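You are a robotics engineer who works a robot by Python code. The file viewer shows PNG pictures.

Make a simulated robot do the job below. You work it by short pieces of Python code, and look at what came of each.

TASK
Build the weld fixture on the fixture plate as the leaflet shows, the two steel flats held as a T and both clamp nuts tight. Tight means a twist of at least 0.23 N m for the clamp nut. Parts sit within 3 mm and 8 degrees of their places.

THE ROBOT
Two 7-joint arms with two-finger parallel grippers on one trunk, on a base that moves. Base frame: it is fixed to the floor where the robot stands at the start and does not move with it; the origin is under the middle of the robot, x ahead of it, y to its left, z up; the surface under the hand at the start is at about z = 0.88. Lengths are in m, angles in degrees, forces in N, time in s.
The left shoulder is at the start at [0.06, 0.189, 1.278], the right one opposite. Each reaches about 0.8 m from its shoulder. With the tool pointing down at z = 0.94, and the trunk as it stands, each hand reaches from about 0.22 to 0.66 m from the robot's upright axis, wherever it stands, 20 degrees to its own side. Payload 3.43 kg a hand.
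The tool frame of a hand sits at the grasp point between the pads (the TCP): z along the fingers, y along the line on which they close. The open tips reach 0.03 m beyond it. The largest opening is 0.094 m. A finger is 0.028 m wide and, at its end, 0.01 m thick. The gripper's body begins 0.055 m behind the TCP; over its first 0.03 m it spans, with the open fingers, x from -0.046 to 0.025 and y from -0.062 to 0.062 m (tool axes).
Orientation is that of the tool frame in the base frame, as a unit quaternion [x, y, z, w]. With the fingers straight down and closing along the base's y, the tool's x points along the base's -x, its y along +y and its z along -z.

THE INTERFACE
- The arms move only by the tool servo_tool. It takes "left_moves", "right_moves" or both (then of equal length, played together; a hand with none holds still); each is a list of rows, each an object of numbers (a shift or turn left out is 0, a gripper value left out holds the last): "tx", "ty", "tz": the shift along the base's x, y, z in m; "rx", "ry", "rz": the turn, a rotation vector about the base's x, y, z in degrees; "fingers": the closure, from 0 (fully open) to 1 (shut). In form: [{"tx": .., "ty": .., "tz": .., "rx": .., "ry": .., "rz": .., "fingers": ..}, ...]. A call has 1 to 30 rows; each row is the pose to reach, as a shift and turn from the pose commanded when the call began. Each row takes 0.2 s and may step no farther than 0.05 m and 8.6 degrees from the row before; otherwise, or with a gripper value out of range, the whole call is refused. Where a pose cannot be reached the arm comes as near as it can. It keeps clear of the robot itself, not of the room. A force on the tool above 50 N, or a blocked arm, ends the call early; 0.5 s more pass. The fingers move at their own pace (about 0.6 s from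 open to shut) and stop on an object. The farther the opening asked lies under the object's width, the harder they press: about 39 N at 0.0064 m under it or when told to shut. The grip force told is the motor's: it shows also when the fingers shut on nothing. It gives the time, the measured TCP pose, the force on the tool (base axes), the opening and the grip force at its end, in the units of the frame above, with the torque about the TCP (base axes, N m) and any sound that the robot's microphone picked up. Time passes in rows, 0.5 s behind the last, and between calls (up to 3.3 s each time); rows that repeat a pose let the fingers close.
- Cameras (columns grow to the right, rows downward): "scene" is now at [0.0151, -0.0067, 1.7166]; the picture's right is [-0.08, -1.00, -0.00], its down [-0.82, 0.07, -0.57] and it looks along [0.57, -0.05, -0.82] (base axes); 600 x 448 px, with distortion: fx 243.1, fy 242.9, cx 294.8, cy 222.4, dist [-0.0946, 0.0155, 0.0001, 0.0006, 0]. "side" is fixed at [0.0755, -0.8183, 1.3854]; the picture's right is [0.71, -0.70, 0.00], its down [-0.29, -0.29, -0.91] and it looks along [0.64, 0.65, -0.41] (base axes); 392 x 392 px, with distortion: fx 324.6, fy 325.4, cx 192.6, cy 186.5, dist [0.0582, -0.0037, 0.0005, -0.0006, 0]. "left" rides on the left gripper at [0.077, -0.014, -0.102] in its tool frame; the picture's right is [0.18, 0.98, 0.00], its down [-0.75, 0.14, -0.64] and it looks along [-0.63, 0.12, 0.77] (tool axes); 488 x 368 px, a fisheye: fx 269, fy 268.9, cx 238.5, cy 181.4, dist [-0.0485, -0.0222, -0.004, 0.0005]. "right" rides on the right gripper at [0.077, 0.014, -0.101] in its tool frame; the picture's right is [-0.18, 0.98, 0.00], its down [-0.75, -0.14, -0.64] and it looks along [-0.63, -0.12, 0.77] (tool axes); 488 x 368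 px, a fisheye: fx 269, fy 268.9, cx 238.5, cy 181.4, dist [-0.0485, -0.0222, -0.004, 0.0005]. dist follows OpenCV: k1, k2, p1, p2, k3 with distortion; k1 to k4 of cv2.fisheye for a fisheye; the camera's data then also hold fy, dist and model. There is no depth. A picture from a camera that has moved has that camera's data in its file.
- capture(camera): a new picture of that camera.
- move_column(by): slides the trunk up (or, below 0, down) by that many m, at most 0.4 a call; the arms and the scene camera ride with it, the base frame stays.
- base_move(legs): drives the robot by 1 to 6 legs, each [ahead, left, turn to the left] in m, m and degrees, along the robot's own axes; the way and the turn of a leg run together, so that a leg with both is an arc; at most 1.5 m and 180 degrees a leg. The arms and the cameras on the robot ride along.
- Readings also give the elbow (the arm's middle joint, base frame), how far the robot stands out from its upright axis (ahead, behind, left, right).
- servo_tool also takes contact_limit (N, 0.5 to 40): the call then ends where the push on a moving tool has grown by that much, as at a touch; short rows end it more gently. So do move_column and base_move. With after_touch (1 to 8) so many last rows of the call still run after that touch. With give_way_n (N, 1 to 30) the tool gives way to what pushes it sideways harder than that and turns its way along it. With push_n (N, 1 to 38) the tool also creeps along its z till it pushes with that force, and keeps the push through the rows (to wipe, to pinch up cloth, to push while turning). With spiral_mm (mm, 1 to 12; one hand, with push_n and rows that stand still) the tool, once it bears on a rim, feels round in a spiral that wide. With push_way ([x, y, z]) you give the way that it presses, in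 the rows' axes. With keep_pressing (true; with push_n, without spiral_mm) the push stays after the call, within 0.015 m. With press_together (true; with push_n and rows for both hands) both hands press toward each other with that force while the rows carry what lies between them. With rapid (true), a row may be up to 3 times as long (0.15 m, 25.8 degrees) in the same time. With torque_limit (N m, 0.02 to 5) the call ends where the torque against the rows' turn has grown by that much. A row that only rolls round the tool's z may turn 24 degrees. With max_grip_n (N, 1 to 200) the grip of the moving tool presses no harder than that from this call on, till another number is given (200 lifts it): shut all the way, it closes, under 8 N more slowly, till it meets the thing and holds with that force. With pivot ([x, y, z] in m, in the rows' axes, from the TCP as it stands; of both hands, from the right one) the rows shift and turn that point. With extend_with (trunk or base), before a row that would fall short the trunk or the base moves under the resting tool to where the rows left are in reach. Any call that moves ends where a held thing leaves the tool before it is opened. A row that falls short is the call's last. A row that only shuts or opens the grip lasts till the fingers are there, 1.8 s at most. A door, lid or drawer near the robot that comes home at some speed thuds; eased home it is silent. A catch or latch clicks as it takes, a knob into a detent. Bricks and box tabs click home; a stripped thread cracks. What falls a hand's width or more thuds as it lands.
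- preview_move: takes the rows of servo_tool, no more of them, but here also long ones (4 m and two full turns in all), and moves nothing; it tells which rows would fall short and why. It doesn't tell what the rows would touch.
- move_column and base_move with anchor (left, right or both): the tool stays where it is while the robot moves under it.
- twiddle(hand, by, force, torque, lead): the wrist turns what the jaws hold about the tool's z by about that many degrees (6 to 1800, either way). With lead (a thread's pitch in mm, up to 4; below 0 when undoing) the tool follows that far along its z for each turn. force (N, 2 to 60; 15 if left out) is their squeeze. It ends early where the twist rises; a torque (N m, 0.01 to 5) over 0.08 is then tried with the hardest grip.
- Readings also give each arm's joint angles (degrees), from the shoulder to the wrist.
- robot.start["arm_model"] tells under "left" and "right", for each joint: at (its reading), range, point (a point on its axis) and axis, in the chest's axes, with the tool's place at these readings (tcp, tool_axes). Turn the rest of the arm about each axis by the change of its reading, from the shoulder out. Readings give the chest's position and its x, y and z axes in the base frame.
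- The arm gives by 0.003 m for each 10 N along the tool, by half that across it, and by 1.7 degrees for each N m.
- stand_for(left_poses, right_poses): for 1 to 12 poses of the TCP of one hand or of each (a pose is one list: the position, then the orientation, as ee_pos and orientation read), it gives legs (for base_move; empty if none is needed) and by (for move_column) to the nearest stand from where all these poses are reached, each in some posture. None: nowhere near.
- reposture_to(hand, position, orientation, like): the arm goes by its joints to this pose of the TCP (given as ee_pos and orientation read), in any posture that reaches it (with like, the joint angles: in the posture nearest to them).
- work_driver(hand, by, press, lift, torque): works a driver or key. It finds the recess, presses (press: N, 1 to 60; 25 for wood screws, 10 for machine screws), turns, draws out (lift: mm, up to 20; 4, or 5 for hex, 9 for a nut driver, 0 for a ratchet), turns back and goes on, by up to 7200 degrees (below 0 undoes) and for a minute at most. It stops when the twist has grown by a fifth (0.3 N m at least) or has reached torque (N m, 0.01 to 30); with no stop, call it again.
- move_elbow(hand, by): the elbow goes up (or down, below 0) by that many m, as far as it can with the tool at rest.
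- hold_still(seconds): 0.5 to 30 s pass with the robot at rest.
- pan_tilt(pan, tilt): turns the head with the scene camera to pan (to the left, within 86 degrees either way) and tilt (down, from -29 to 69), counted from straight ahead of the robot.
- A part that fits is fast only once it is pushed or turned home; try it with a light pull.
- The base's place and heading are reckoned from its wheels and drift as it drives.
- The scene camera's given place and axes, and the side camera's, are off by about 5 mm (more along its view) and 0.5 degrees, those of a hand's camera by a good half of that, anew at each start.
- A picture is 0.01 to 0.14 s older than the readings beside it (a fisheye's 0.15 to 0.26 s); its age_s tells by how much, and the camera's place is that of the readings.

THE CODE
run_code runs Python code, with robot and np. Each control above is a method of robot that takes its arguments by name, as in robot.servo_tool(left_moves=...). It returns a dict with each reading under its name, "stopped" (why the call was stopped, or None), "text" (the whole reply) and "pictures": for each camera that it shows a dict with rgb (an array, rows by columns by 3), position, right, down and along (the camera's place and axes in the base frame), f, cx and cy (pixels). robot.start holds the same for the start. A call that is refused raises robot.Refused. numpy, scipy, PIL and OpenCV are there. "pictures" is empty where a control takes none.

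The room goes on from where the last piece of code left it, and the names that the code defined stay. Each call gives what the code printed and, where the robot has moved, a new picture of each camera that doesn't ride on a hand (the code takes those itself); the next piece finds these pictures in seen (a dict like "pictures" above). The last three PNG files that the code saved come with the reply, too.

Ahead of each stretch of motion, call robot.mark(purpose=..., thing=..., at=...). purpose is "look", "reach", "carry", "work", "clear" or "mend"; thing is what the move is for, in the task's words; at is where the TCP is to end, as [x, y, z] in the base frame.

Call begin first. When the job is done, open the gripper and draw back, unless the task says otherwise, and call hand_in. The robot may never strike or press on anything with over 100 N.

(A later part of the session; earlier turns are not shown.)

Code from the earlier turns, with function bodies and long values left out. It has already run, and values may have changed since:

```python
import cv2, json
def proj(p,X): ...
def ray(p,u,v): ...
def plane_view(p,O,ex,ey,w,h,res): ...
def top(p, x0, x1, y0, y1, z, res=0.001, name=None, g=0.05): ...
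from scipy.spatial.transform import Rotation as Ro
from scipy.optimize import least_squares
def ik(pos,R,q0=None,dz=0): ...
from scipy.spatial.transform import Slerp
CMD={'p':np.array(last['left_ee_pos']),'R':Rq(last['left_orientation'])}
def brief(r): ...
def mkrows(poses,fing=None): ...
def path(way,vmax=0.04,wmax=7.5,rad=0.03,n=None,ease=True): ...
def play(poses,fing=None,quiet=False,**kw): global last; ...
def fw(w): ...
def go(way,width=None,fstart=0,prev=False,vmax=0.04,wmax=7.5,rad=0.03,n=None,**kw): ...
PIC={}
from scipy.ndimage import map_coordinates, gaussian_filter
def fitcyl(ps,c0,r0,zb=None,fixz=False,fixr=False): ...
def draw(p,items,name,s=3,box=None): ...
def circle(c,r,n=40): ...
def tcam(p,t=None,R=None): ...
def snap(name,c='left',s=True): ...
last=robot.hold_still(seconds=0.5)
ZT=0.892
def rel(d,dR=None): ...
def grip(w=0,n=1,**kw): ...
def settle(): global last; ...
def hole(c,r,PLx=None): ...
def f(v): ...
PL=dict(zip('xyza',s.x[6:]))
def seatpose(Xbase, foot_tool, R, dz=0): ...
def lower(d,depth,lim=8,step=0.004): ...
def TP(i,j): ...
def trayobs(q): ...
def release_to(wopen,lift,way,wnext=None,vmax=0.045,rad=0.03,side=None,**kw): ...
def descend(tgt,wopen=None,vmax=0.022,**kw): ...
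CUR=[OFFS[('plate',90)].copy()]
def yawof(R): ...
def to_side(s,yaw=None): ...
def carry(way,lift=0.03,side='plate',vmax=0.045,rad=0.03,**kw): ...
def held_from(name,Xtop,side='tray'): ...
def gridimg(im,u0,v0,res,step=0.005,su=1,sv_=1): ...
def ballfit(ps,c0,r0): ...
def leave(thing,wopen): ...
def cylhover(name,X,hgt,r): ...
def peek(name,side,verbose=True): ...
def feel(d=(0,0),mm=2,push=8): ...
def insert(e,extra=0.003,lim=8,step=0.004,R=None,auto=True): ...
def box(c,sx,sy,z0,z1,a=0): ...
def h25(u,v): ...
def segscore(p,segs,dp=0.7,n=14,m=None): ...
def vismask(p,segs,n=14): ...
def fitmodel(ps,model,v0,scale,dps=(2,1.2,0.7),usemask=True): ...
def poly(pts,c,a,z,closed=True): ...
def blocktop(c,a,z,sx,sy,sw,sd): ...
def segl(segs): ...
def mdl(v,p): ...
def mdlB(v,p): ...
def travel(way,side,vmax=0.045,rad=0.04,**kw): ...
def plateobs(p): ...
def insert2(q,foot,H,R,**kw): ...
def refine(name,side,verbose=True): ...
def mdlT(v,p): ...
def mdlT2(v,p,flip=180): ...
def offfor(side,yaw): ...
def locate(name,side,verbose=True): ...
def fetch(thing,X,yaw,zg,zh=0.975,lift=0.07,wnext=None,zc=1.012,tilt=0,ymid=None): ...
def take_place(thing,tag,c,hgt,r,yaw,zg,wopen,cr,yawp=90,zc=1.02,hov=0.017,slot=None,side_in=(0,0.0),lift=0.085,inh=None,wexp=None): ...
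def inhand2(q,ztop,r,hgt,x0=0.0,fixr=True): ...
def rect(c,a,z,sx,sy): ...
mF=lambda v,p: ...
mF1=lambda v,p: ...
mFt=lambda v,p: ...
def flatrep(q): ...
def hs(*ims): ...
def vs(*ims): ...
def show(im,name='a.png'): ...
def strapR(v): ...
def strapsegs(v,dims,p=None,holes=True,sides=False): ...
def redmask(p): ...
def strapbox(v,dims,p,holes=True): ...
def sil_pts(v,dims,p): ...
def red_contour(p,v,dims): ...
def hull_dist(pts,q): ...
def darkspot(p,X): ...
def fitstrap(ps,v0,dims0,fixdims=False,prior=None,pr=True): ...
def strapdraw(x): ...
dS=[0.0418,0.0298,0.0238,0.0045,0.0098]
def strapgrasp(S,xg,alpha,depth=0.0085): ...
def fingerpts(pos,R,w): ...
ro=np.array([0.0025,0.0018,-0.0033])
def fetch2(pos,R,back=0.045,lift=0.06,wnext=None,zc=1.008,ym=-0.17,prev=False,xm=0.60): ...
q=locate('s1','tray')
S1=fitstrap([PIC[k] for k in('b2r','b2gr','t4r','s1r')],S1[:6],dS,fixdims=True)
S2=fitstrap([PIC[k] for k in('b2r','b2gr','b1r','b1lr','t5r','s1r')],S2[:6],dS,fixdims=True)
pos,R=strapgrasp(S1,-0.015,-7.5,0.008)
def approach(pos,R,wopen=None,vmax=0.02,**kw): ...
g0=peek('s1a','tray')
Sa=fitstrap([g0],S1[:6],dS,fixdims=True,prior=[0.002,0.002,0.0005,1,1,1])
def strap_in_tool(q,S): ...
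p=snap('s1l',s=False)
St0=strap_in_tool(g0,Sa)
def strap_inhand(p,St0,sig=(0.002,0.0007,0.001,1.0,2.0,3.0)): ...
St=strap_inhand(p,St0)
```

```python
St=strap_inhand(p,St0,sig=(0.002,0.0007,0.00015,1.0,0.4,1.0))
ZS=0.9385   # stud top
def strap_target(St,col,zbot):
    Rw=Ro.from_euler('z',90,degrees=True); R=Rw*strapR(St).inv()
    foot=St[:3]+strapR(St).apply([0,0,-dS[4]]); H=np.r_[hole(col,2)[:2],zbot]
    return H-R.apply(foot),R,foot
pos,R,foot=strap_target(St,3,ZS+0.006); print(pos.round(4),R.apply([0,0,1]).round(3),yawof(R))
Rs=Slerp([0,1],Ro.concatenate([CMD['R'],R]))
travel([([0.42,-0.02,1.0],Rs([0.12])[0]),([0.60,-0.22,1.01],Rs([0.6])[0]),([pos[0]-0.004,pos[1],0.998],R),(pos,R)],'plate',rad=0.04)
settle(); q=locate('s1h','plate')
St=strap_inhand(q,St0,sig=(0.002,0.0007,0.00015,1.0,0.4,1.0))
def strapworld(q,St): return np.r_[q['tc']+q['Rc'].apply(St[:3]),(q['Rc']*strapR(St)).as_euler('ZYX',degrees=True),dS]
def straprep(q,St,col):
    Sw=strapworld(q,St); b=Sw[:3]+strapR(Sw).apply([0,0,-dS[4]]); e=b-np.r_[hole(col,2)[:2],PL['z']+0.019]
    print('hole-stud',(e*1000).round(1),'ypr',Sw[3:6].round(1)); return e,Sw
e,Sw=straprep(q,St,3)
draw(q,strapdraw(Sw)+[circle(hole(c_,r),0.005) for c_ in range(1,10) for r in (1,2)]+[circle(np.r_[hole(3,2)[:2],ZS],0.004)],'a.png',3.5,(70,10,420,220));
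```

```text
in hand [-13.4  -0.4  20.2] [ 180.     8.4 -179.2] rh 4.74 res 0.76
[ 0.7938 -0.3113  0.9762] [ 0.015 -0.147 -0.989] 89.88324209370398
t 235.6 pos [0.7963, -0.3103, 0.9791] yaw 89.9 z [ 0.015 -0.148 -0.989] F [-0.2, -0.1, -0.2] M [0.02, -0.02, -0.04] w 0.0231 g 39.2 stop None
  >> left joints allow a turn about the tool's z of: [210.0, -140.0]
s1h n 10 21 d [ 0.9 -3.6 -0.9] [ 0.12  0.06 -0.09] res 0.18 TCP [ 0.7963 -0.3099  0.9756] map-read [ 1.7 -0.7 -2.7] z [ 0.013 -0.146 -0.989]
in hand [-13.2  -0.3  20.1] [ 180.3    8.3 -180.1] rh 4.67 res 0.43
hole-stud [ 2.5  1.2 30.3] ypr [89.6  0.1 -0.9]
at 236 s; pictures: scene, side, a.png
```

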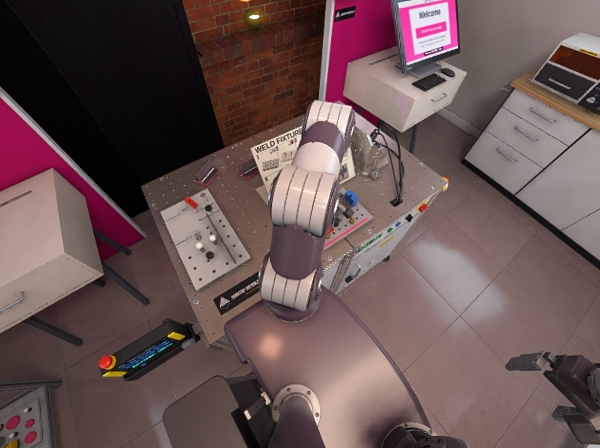

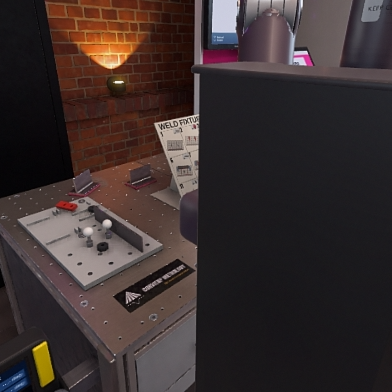

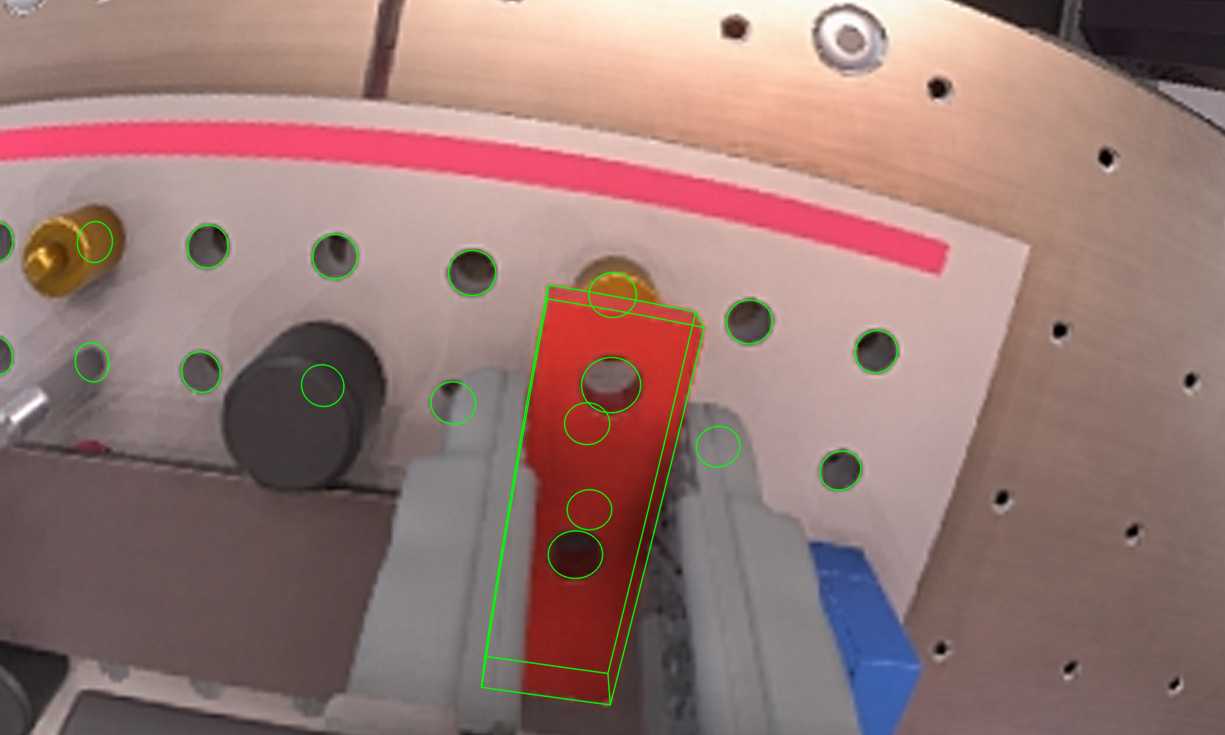

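```python
def feel(d=(0,0),mm=2,push=8,way=None):
    t=rel([d[0],d[1],0]); z0=last['left_ee_pos'][2]; kw={} if way is None else dict(push_way=way)
    r=play([t,t],push_n=push,spiral_mm=mm,**kw); CMD['p']=CMD['p']+CUR[0]
    print('sank %.1f'%((z0-r['left_ee_pos'][2])*1000)); return r
pos,R,foot=strap_target(St,3,PL['z']+0.019)
d=insert(q['tc']-pos,R=R,extra=0.003,lim=4,auto=False)
q=peek('s1i','plate'); St=strap_inhand(q,St0,sig=(0.002,0.0007,0.00015,1.0,0.4,1.0)); e,Sw=straprep(q,St,3)
draw(q,strapdraw(Sw)+[circle(np.r_[hole(3,2)[:2],ZS],0.004)],'a.png',4,(150,40,350,220));
```

```text
insert: sank 18.7 of 30.3 F [-1.8, 0.9, -0.9] M [0.08, 0.03, 0.0] stopped True []
s1i n 10 18 d [ 1.1 -3.2 -1.1] [ 0.09  0.12 -0.17] res 0.17 TCP [ 0.7951 -0.3118  0.9553] map-read [ 0.6 -0.9 -4.3] z [-0.002 -0.147 -0.989]
in hand [-13.4  -0.1  20.2] [ 180.1    8.6 -179.1] rh 4.75 res 0.8
hole-stud [ 0.4 -0.5  9.9] ypr [89.8 -0.1  1. ]
at 238 s; pictures: scene, side, a.png
```

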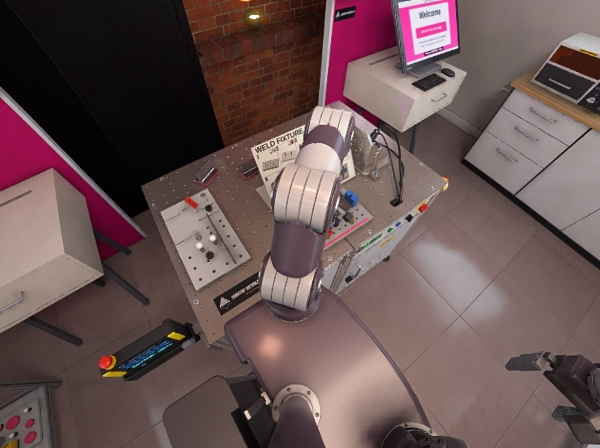

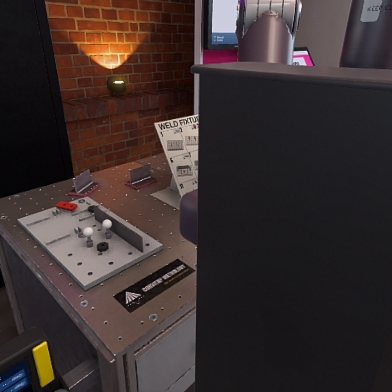

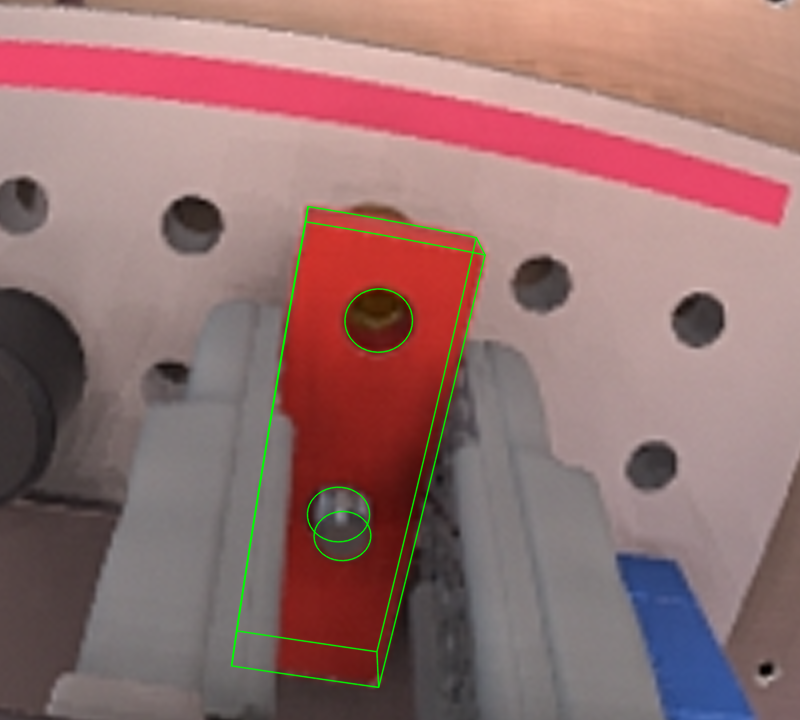

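```python
d=insert(np.array([0.0005,-0.0003,0.0099]),extra=0.002,lim=7,auto=False,step=0.003); brief(last)
q=peek('s1j','plate'); St=strap_inhand(q,St0,sig=(0.002,0.0007,0.00015,1.0,0.4,1.0)); e,Sw=straprep(q,St,3)
draw(q,strapdraw(Sw)+[circle(np.r_[hole(3,2)[:2],ZS],0.004)],'a.png',4,(150,40,350,220));
```

```text
insert: sank 0.4 of 9.9 F [-0.3, 0.3, -1.5] M [-0.06, 0.01, 0.0] stopped True []
t 239.4 pos [0.7939, -0.3099, 0.9592] yaw 90.0 z [ 0.003 -0.15  -0.989] F [-0.3, 0.3, -1.5] M [-0.06, 0.01, 0.0] w 0.0231 g 39.2 stop stopped in row 3 (left hand): the force on the tool changed by as much as was asked; the commanded pose now lies on the row's line, as far along as the tool got
  >> left joints allow a turn about the tool's z of: [210.0, -140.0]
  >> stopped in row 3 (left hand): the force on the tool changed by as much as was asked; the commanded pose now lies on the row's line, as far along as the tool got
s1j n 10 18 d [ 0.5 -4.2  1.2] [ 0.16  0.1  -0.08] res 0.18 TCP [ 0.7943 -0.3116  0.955 ] map-read [ 0.4 -1.7 -4.2] z [ 0.001 -0.146 -0.989]
in hand [-13.3  -0.3  20.2] [ 180.4    8.6 -179.6] rh 4.84 res 0.84
hole-stud [ 0.  -0.3  9.6] ypr [89.4 -0.3  0.2]
at 239 s; pictures: scene, side, a.png
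```

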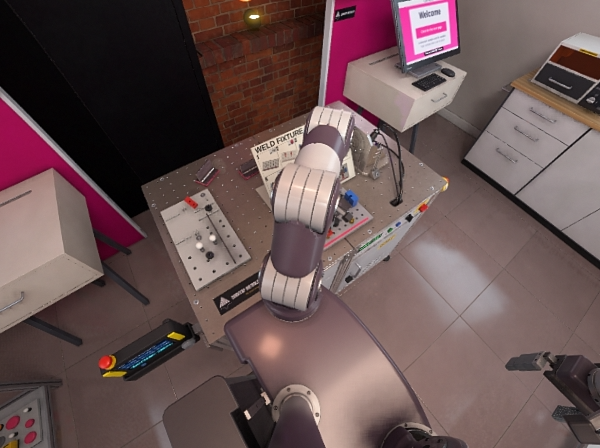

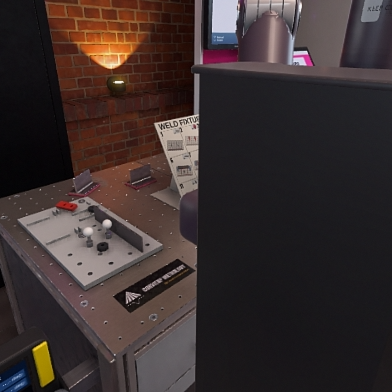

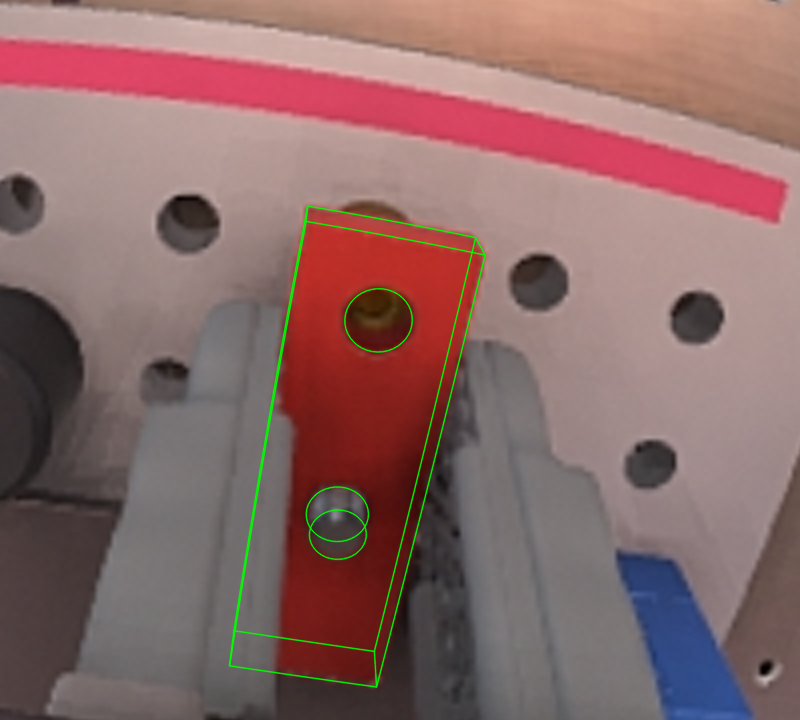

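```python
Rw=strapR(Sw); hb=Sw[:3]+Rw.apply([-0.03,0,-dS[4]]); print('heel hole bottom',hb.round(4),hole(3,1))
i1=top(q,0.78,0.81,-0.352,-0.315,hb[2],0.00005,None,0.005)
i2=top(PIC['f3hr'],0.78,0.81,-0.345,-0.315,0.9225,0.00005,None,0.005)
cv2.circle(i1,(int((hb[0]-0.78)/0.00005),int((-0.315-hb[1])/0.00005)),int(0.0046/0.00005),(0,255,0),1)
show(hs(i1,i2))
for k in('f3hr','f2hr'): print(k,fitcyl([PIC[k]],hole(3,1)+[0,0,0.0196],0.0088,PL['z'],fixz=True))
# side views of the heel pins
def sideview(p,c,hw=0.018,z0=-0.003,z1=0.04,res=0.00008):
    d=p['position']-c; d[2]=0; d/=np.linalg.norm(d); e=np.cross([0,0,1.],d)
    return gridimg(plane_view(p,c-e*hw+[0,0,z1],e,[0,0,-1],2*hw,z1-z0,res),-hw,z1,res,0.005,1,-1)
show(hs(sideview(PIC['t2r'],TP(3,0)),sideview(PIC['k2gr'],TP(3,0)),sideview(PIC['k3gr'],TP(3,0)),sideview(PIC['g1cr'],TP(0,1))),'b.png')
```

```text
heel hole bottom [ 0.7943 -0.3312  0.9232] [ 0.79458969 -0.3309965   0.89468071]
f3hr (array([ 0.79437401, -0.33058287,  0.91428071]), np.float64(0.008872841236649068), np.float64(15.70427131652832))
f2hr (array([ 0.7945096 , -0.33073468,  0.91428071]), np.float64(0.00884728870521498), np.float64(14.770730018615723))
at 239 s; pictures: a.png, b.png
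```

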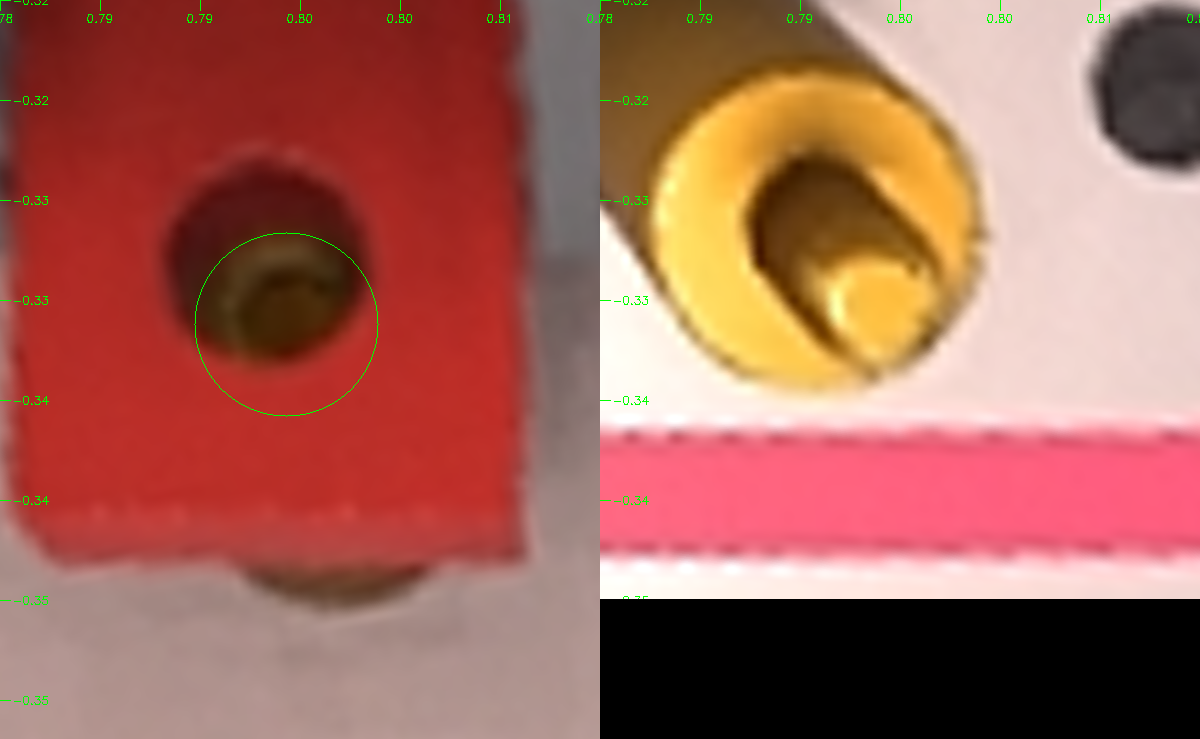

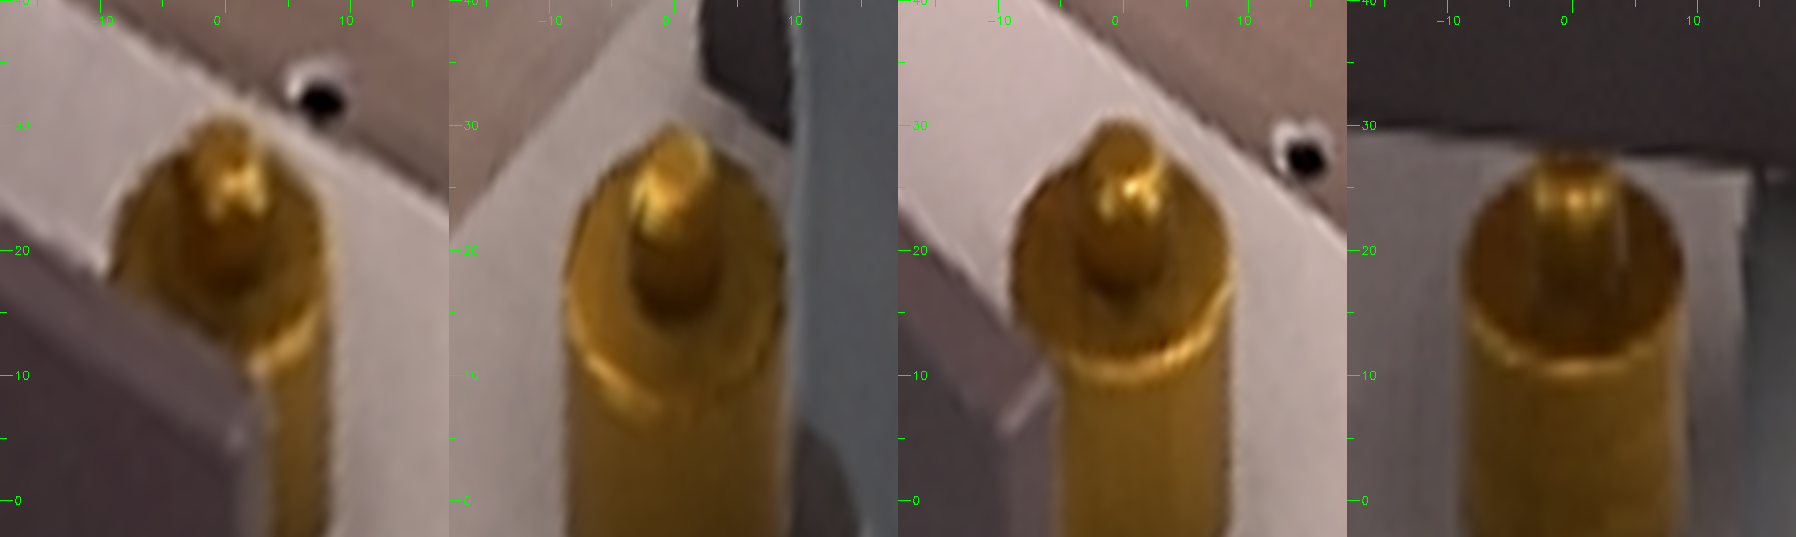

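```python
feel(mm=1.5,push=6,way=[0,0,-1])
q=peek('s1k','plate'); St=strap_inhand(q,St0,sig=(0.002,0.0007,0.00015,1.0,0.4,1.0)); e,Sw=straprep(q,St,3)
draw(q,strapdraw(Sw)+[circle(np.r_[hole(3,2)[:2],ZS],0.004)],'a.png',4,(150,40,350,220));
```

```text
t 257.9 pos [0.7922, -0.3116, 0.9492] yaw 90.1 z [ 0.003 -0.138 -0.99 ] F [6.2, 1.2, -0.3] M [-0.02, -0.12, -0.05] w 0.0231 g 39.0 stop None
  >> left joints allow a turn about the tool's z of: [210.0, -150.0]
  >> the left tool went since the first touch: [-0.0002, -0.0005, 0.0001]
sank 10.0
s1k n 10 14 d [ 3.  -2.9 -1. ] [0.11 0.28 0.36] res 0.14 TCP [ 0.7938 -0.3119  0.9451] map-read [ 1.6 -0.3 -4.1] z [-0.001 -0.135 -0.991]
in hand [-13.1  -0.6  20.2] [ 181.     8.2 -179.9] rh 4.68 res 0.57
hole-stud [-0.3 -0.6 -0.2] ypr [89.4 -0.5  0. ]
at 258 s; pictures: scene, side, a.png
```

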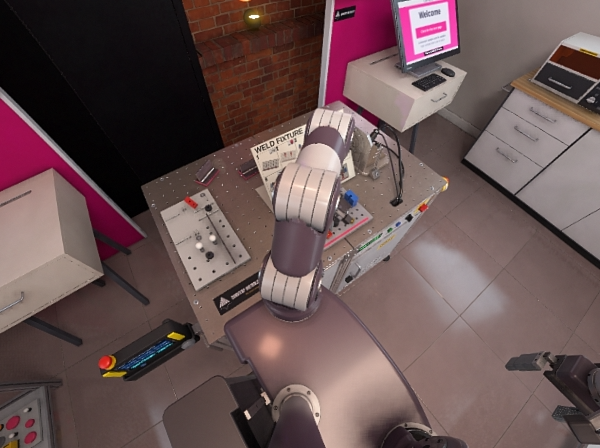

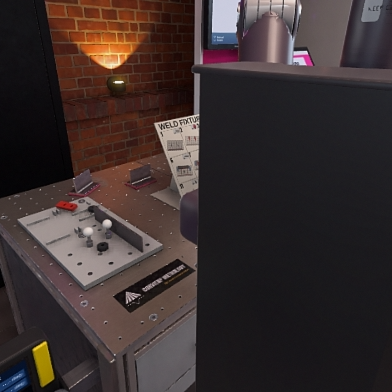

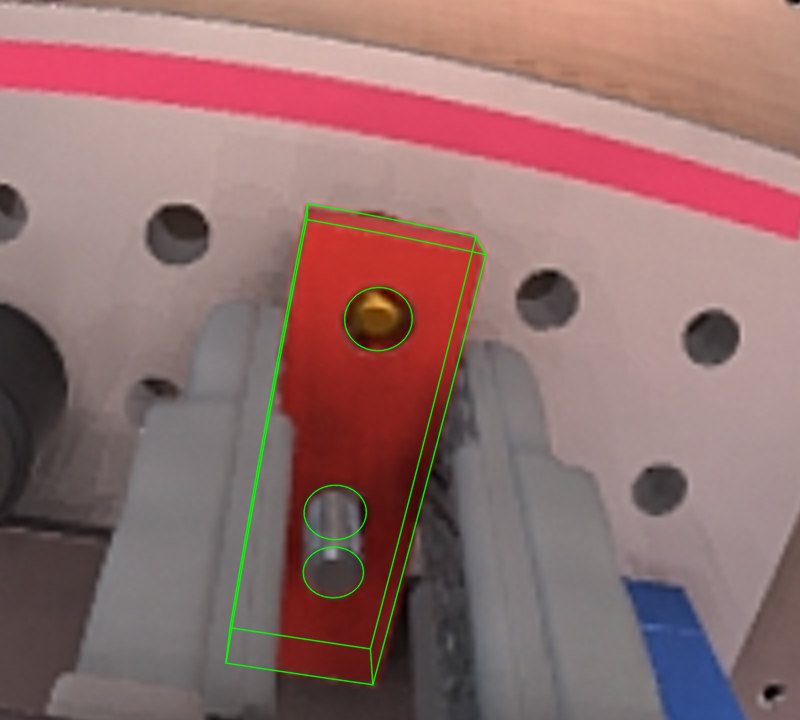

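```python
def boxdist(Pts,lo,hi): return np.linalg.norm(np.maximum(np.maximum(np.array(lo)-Pts,Pts-np.array(hi)),0),axis=1).min()
show(hs(top(PIC['s1r'],0.36,0.51,0.05,0.165,0.9047,0.0002,None,0.01),top(PIC['s1r'],0.36,0.51,0.05,0.165,0.8995,0.0002,None,0.01)))
OB={'H':([0.375,0.103,0.89],[0.3915,0.119,0.905]),'ribB':([0.411,0.066,0.89],[0.51,0.072,0.900]),'hid':([0.422,0.103,0.89],[0.428,0.119,0.900])}
def padarea(S,pos,R):
    g=np.array([[x,0,z] for x in np.arange(-S[6],S[7],0.0005) for z in np.arange(-S[10],0,0.0005)]); t=R.inv().apply(S[:3]+strapR(S).apply(g)-pos)
    return ((np.abs(t[:,0])<0.014)&(t[:,2]<0.03)).sum()*0.25
for xg in(-0.02,-0.026,-0.03):
  for al in(10,13,16):
    for dp in(0.005,0.006):
      pos,R=strapgrasp(S2,xg,al,dp); Fp=fingerpts(pos,R,0.032)
      j=ik(pos-ro,R,[100,70,10,50,20,40,-10])
      print(xg,al,dp,'tray %.1f'%((Fp[:,2].min()-ZT)*1000),{k:round(boxdist(Fp,*o)*1000,1) for k,o in OB.items()},'area',padarea(S2,pos,R),j[0][[2,3,5]],j[1])
```

```text
-0.02 10 0.005 tray 3.3 {'H': np.float64(3.5), 'ribB': np.float64(14.1), 'hid': np.float64(11.3)} area 140.75 [-12.4  32.4  55. ] 5.0
-0.02 10 0.006 tray 2.4 {'H': np.float64(3.3), 'ribB': np.float64(14.0), 'hid': np.float64(11.0)} area 169.25 [-12.4  32.2  55. ] 5.0
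-0.02 13 0.005 tray 2.6 {'H': np.float64(3.9), 'ribB': np.float64(13.9), 'hid': np.float64(11.3)} area 142.25 [-4.2 27.3 54.3] 0.0
-0.02 13 0.006 tray 1.7 {'H': np.float64(3.6), 'ribB': np.float64(13.7), 'hid': np.float64(11.0)} area 170.75 [-4.4 27.1 54.3] 0.0
-0.02 16 0.005 tray 1.9 {'H': np.float64(3.8), 'ribB': np.float64(13.4), 'hid': np.float64(11.3)} area 144.25 [ 3.1 35.3 45.1] 0.0
-0.02 16 0.006 tray 1.0 {'H': np.float64(4.0), 'ribB': np.float64(13.1), 'hid': np.float64(10.9)} area 173.25 [ 3.  35.2 45.1] 0.0
-0.026 10 0.005 tray 3.8 {'H': np.float64(5.2), 'ribB': np.float64(8.3), 'hid': np.float64(11.7)} area 140.75 [-12.4  34.   55. ] 2.7
-0.026 10 0.006 tray 2.8 {'H': np.float64(5.0), 'ribB': np.float64(8.1), 'hid': np.float64(11.4)} area 169.25 [-12.4  33.8  55. ] 2.8
-0.026 13 0.005 tray 3.1 {'H': np.float64(5.5), 'ribB': np.float64(8.1), 'hid': np.float64(11.8)} area 142.25 [ 0.1 32.3 50.7] 0.0
-0.026 13 0.006 tray 2.1 {'H': np.float64(5.3), 'ribB': np.float64(7.9), 'hid': np.float64(11.5)} area 170.75 [-0.  32.1 50.7] 0.0
-0.026 16 0.005 tray 2.4 {'H': np.float64(5.5), 'ribB': np.float64(7.9), 'hid': np.float64(11.8)} area 144.25 [ 5.6 38.4 42.9] 0.0
-0.026 16 0.006 tray 1.4 {'H': np.float64(5.6), 'ribB': np.float64(7.7), 'hid': np.float64(11.5)} area 173.25 [ 5.5 38.3 42.9] 0.0
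-0.03 10 0.005 tray 4.1 {'H': np.float64(6.8), 'ribB': np.float64(4.5), 'hid': np.float64(12.0)} area 123.25 [-12.4  35.1  55. ] 1.3
-0.03 10 0.006 tray 3.1 {'H': np.float64(6.7), 'ribB': np.float64(4.4), 'hid': np.float64(11.6)} area 148.75 [-12.4  34.9  55. ] 1.4
-0.03 13 0.005 tray 3.4 {'H': np.float64(7.0), 'ribB': np.float64(4.4), 'hid': np.float64(12.1)} area 122.0 [ 2.1 34.8 48.8] 0.0
-0.03 13 0.006 tray 2.4 {'H': np.float64(7.1), 'ribB': np.float64(4.2), 'hid': np.float64(11.8)} area 147.0 [ 2.1 34.7 48.8] 0.0
-0.03 16 0.005 tray 2.7 {'H': np.float64(7.1), 'ribB': np.float64(4.1), 'hid': np.float64(12.2)} area 121.0 [ 7.  40.3 41.6] 0.0
-0.03 16 0.006 tray 1.8 {'H': np.float64(7.4), 'ribB': np.float64(3.9), 'hid': np.float64(11.9)} area 146.0 [ 7.  40.2 41.6] 0.0
at 258 s; pictures: a.png
```

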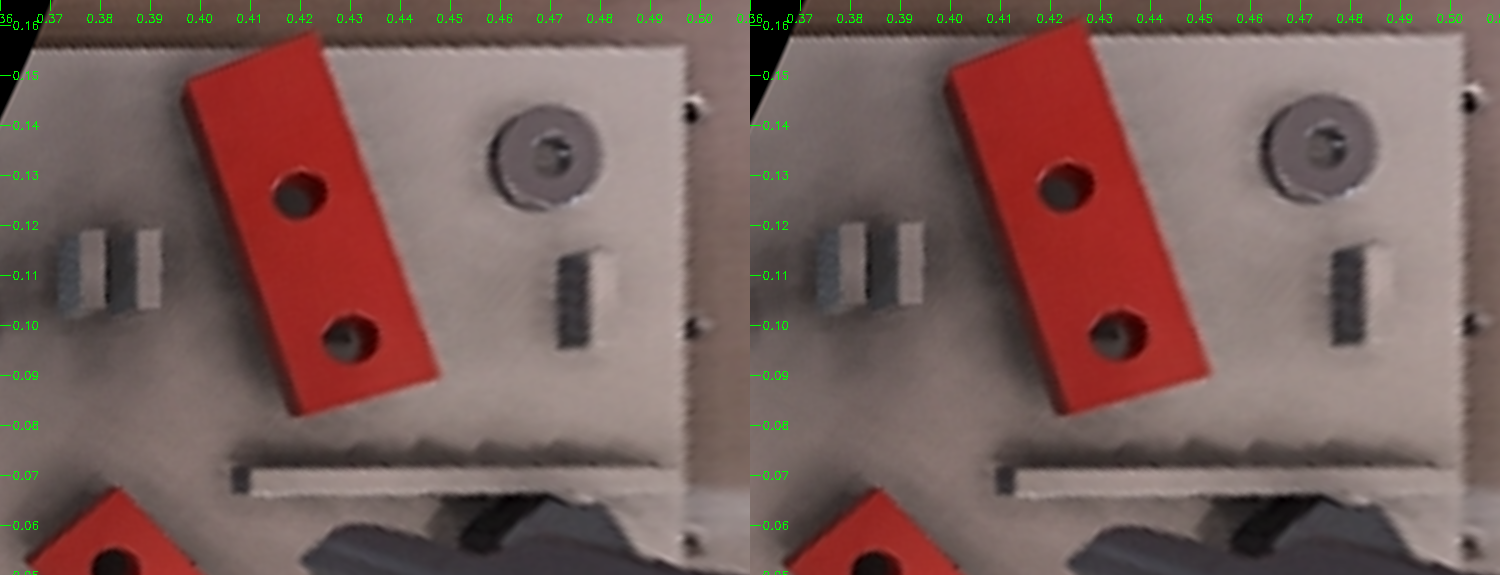

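```python
leave("red strap clamp",0.034)
pos,R=strapgrasp(S2,-0.025,14,0.006)
robot.mark(purpose="reach",thing="second red strap clamp",at=[float(x) for x in pos])
fetch2(pos,R,back=0.038,lift=0.05,zc=1.01,xm=0.56,ym=-0.15)
q=locate('s2','tray'); print(last['left_joint angles'],last['chest position'])
S2n=fitstrap([PIC[k] for k in('b2r','b1r','b1lr','s1r','s2r')],S2[:6],dS,fixdims=True)
print('off line',(R.inv().apply(q['tc']-pos)*1000).round(1))
draw(q,strapdraw(S2n),'a.png',2.5,(0,0,488,260));
```

```text
t 263.1 pos [0.4037, 0.0783, 0.9679] yaw 109.9 z [ 0.229  0.241 -0.943] F [-0.1, 0.9, 0.0] M [0.04, -0.02, 0.0] w 0.0345 g 0.1 stop None
  >> left joints allow a turn about the tool's z of: [160.0, -180.0]
s2 n 0 6 d [ 2.4 -1.6  0.3] [ 0.06  0.06 -0.11] res 0.10 TCP [0.407  0.0802 0.965 ] map-read [ 3.3  1.8 -3. ] z [ 0.228  0.243 -0.943]
[106.9, 72.9, 19.3, 32.3, 23.0, 48.0, -13.2] [0.4618, -0.6859, 1.2804]
strap [0.4177 0.1253 0.9078] [106.3   4.5 -18.7] [41.8 29.8 23.8  4.5  9.8] res 0.75
off line [  3.3   5.4 -37.3]
at 264 s; pictures: scene, side, a.png
```

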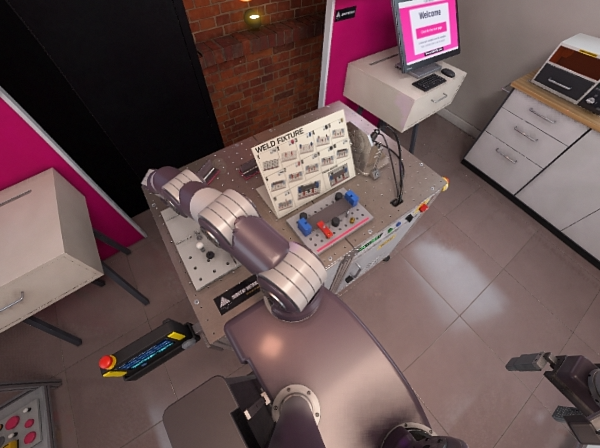

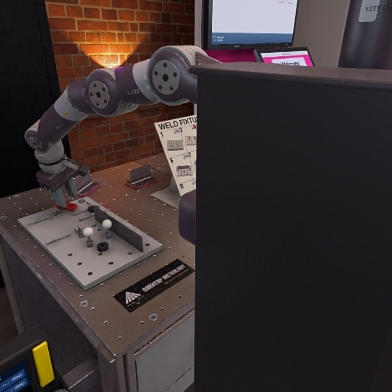

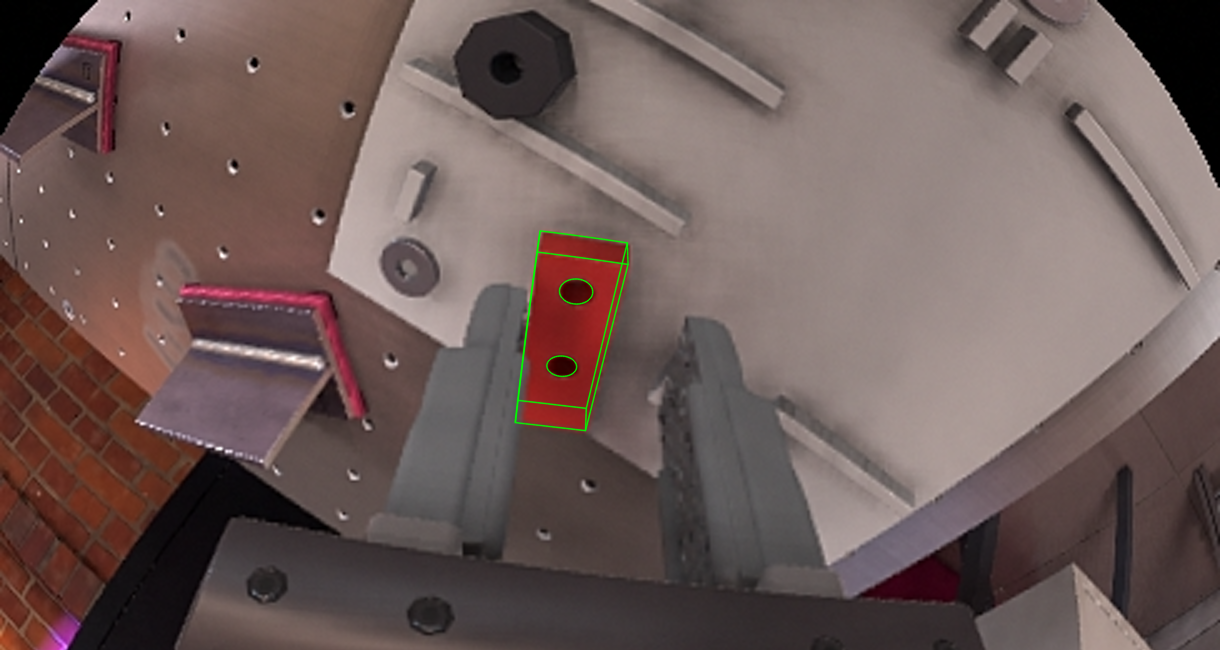

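```python
S2=S2n; pos,R=strapgrasp(S2,-0.025,14,0.006)
go([(pos-R.apply([0,0,0.022]),R),(pos-R.apply([0,0,0.010]),R)],vmax=0.012,rad=0.008); settle()
q=locate('s2a','tray')
Sa=fitstrap([q],S2[:6],dS,fixdims=True,prior=[0.002,0.002,0.0003,0.5,0.5,0.5])
print('off line',(R.inv().apply(q['tc']-pos)*1000).round(1),np.degrees((R.inv()*q['Rc']).as_rotvec()).round(1))
draw(q,strapdraw(Sa),'a.png',4,(150,40,350,220));
```

```text
t 264.8 pos [0.4129, 0.0923, 0.9451] yaw 110.8 z [ 0.259  0.243 -0.935] F [0.7, 0.9, 0.6] M [-0.02, 0.0, 0.01] w 0.0345 g 0.0 stop None
  >> left joints allow a turn about the tool's z of: [160.0, -180.0]
s2a n 0 4 d [ 3.4 -1.7  0.9] [ 0.04 -0.02 -0.07] res 0.13 TCP [0.4174 0.094  0.9427] map-read [ 4.8  1.6 -2.4] z [ 0.258  0.246 -0.934]
strap [0.4174 0.1249 0.9078] [106.3   4.3 -18.4] [41.8 29.8 23.8  4.5  9.8] res 0.48
off line [ -2.2  -1.8 -10.3] [ 0.3  0.3 -0.3]
at 265 s; pictures: scene, side, a.png
```

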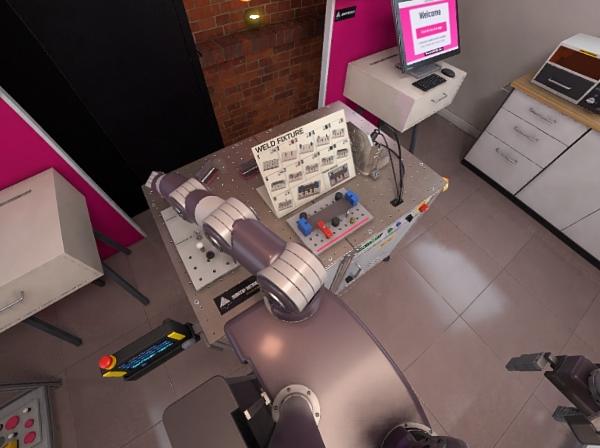

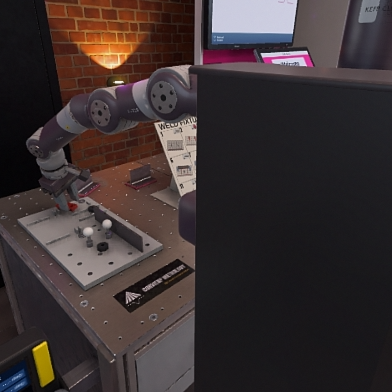

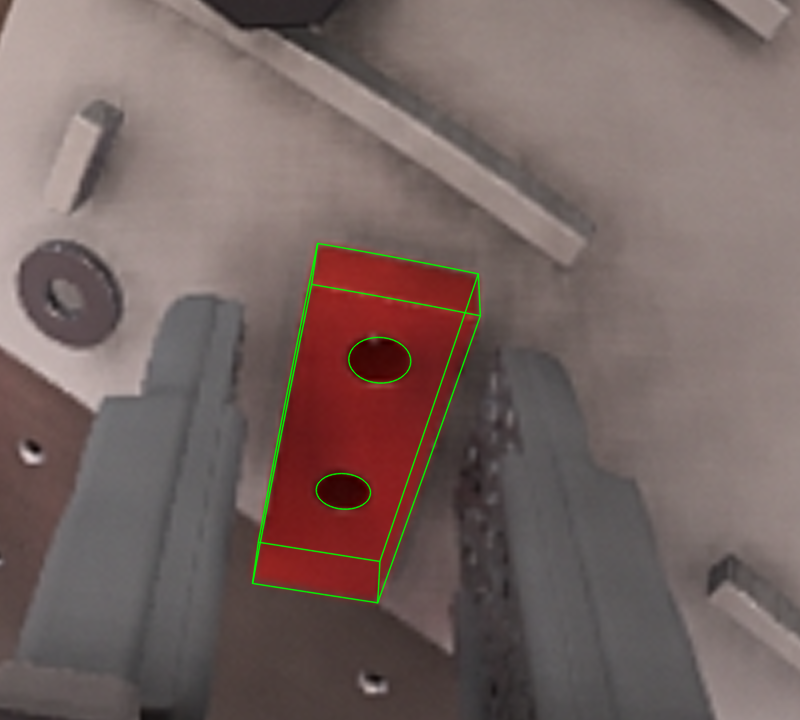

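```python
t=pos+R.apply([-0.0015,-0.0004,0])
play([(t-R.apply([0,0,z]),q['Rc']) for z in (0.006,0.002,0.0)],[fw(0.0345)]*3,contact_limit=4)
if last['stopped']: CMD['p']=CMD['p']+CUR[0]
grip(0)
g0=peek('s2g','tray')
St0=strap_in_tool(g0,Sa); print(St0[:6].round(4))
robot.mark(purpose="carry",thing="second red strap clamp",at=[0.915,-0.33,0.945])
play([rel([0,-0.1*z,z]) for z in (0.005,0.016,0.032,0.042)])
p=snap('s2l',s=False)
St=strap_inhand(p,St0,sig=(0.002,0.0007,0.0005,1.0,1.0,1.5))
show(hs(draw(tcam(g0),strapdraw(St),None,5,(170,60,320,220)),draw(tcam(p),strapdraw(St),None,5,(170,60,320,220))))
```

```text
t 266.3 pos [0.4156, 0.0946, 0.9358] yaw 110.8 z [ 0.259  0.243 -0.935] F [-0.3, -0.1, 0.0] M [0.02, 0.0, -0.04] w 0.0345 g 0.1 stop None
  >> left joints allow a turn about the tool's z of: [160.0, -180.0]
t 266.9 pos [0.4155, 0.0948, 0.936] yaw 111.0 z [ 0.258  0.246 -0.934] F [-0.4, -0.4, 1.1] M [-0.02, -0.01, 0.01] w 0.0234 g 39.1 stop None
  >> left joints allow a turn about the tool's z of: [160.0, -180.0]
s2g n 0 4 d [ 3.5 -2.8  0.8] [ 0.01  0.08 -0.08] res 0.11 TCP [0.4194 0.0948 0.9336] map-read [ 3.9 -0.  -2.4] z [ 0.258  0.245 -0.935]
[  -0.0248    0.0013    0.0309 -179.7807  -13.4436 -179.3921]
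t 268.3 pos [0.4163, 0.0905, 0.9769] yaw 110.9 z [ 0.26   0.243 -0.935] F [-0.8, -0.4, -1.3] M [0.02, 0.02, -0.02] w 0.0234 g 38.9 stop None
  >> left joints allow a turn about the tool's z of: [160.0, -180.0]
in hand [-25.2  -0.2  31. ] [-179.9  -13.6 -177.5] rh 4.37 res 0.63
at 268 s; pictures: scene, side, a.png
```

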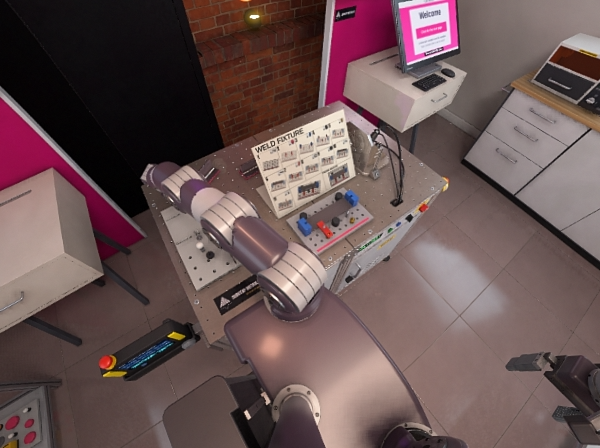

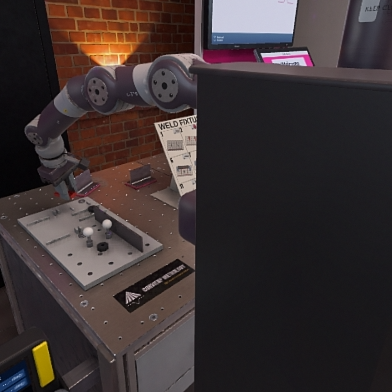

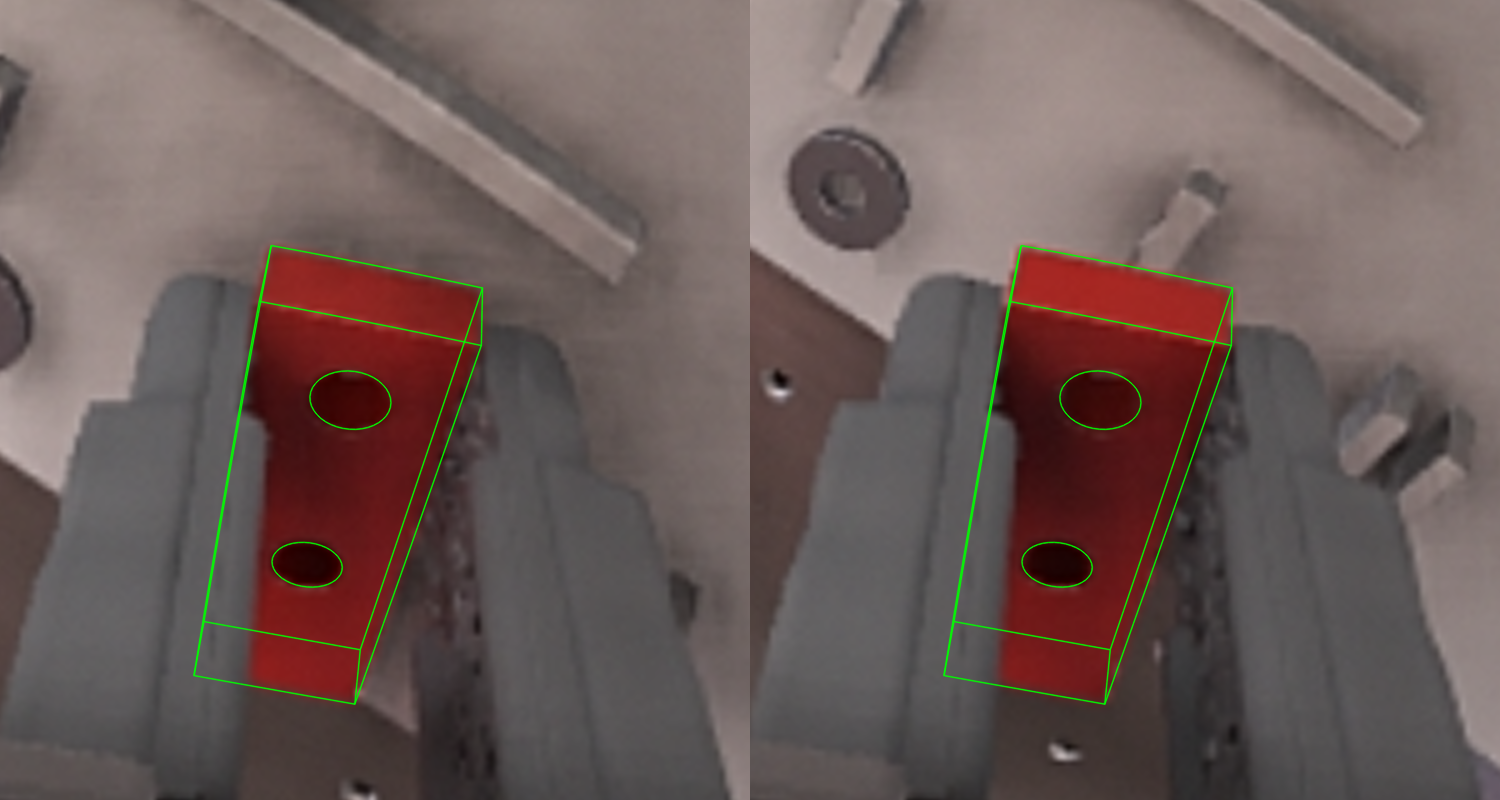

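```python
St[5]=-178.5
pos,R,foot=strap_target(St,7,ZS+0.006); print(pos.round(4),R.apply([0,0,1]).round(3),yawof(R))
Rs=Slerp([0,1],Ro.concatenate([CMD['R'],R]))
travel([([0.44,0.03,1.0],Rs([0.15])[0]),([0.60,-0.23,1.012],Rs([0.7])[0]),([pos[0]-0.004,pos[1],1.003],R),(pos,R)],'plate',rad=0.04)
settle(); q=locate('s2h','plate')
SG=(0.002,0.0007,0.0003,1.0,0.6,1.5)
St=strap_inhand(q,St0,sig=SG)
e,Sw=straprep(q,St,7)
draw(q,strapdraw(Sw)+[circle(hole(c_,r),0.005) for c_ in range(1,10) for r in (1,2)]+[circle(np.r_[hole(7,2)[:2],ZS],0.004)],'a.png',3.5,(70,10,420,220));
```

```text
[ 0.9137 -0.3327  0.9785] [ 0.025  0.235 -0.972] 90.42355044400416
t 273.0 pos [0.9141, -0.3317, 0.9833] yaw 90.5 z [ 0.025  0.239 -0.971] F [0.4, 0.2, -0.2] M [-0.01, -0.01, 0.0] w 0.0234 g 39.7 stop None
  >> left joints allow a turn about the tool's z of: [100.0, -250.0]
s2h n 9 17 d [ 1.2 -4.1 -1.3] [ 0.17  0.2  -0.04] res 0.25 TCP [ 0.9155 -0.3326  0.9799] map-read [ 1.4 -1.  -3.5] z [ 0.021  0.243 -0.97 ]
in hand [-25.2  -0.3  30.9] [-180.3  -13.6 -178.1] rh 4.42 res 0.62
hole-stud [ 1.6  0.3 32.6] ypr [90.4 -0.4  0.6]
at 274 s; pictures: scene, side, a.png
```

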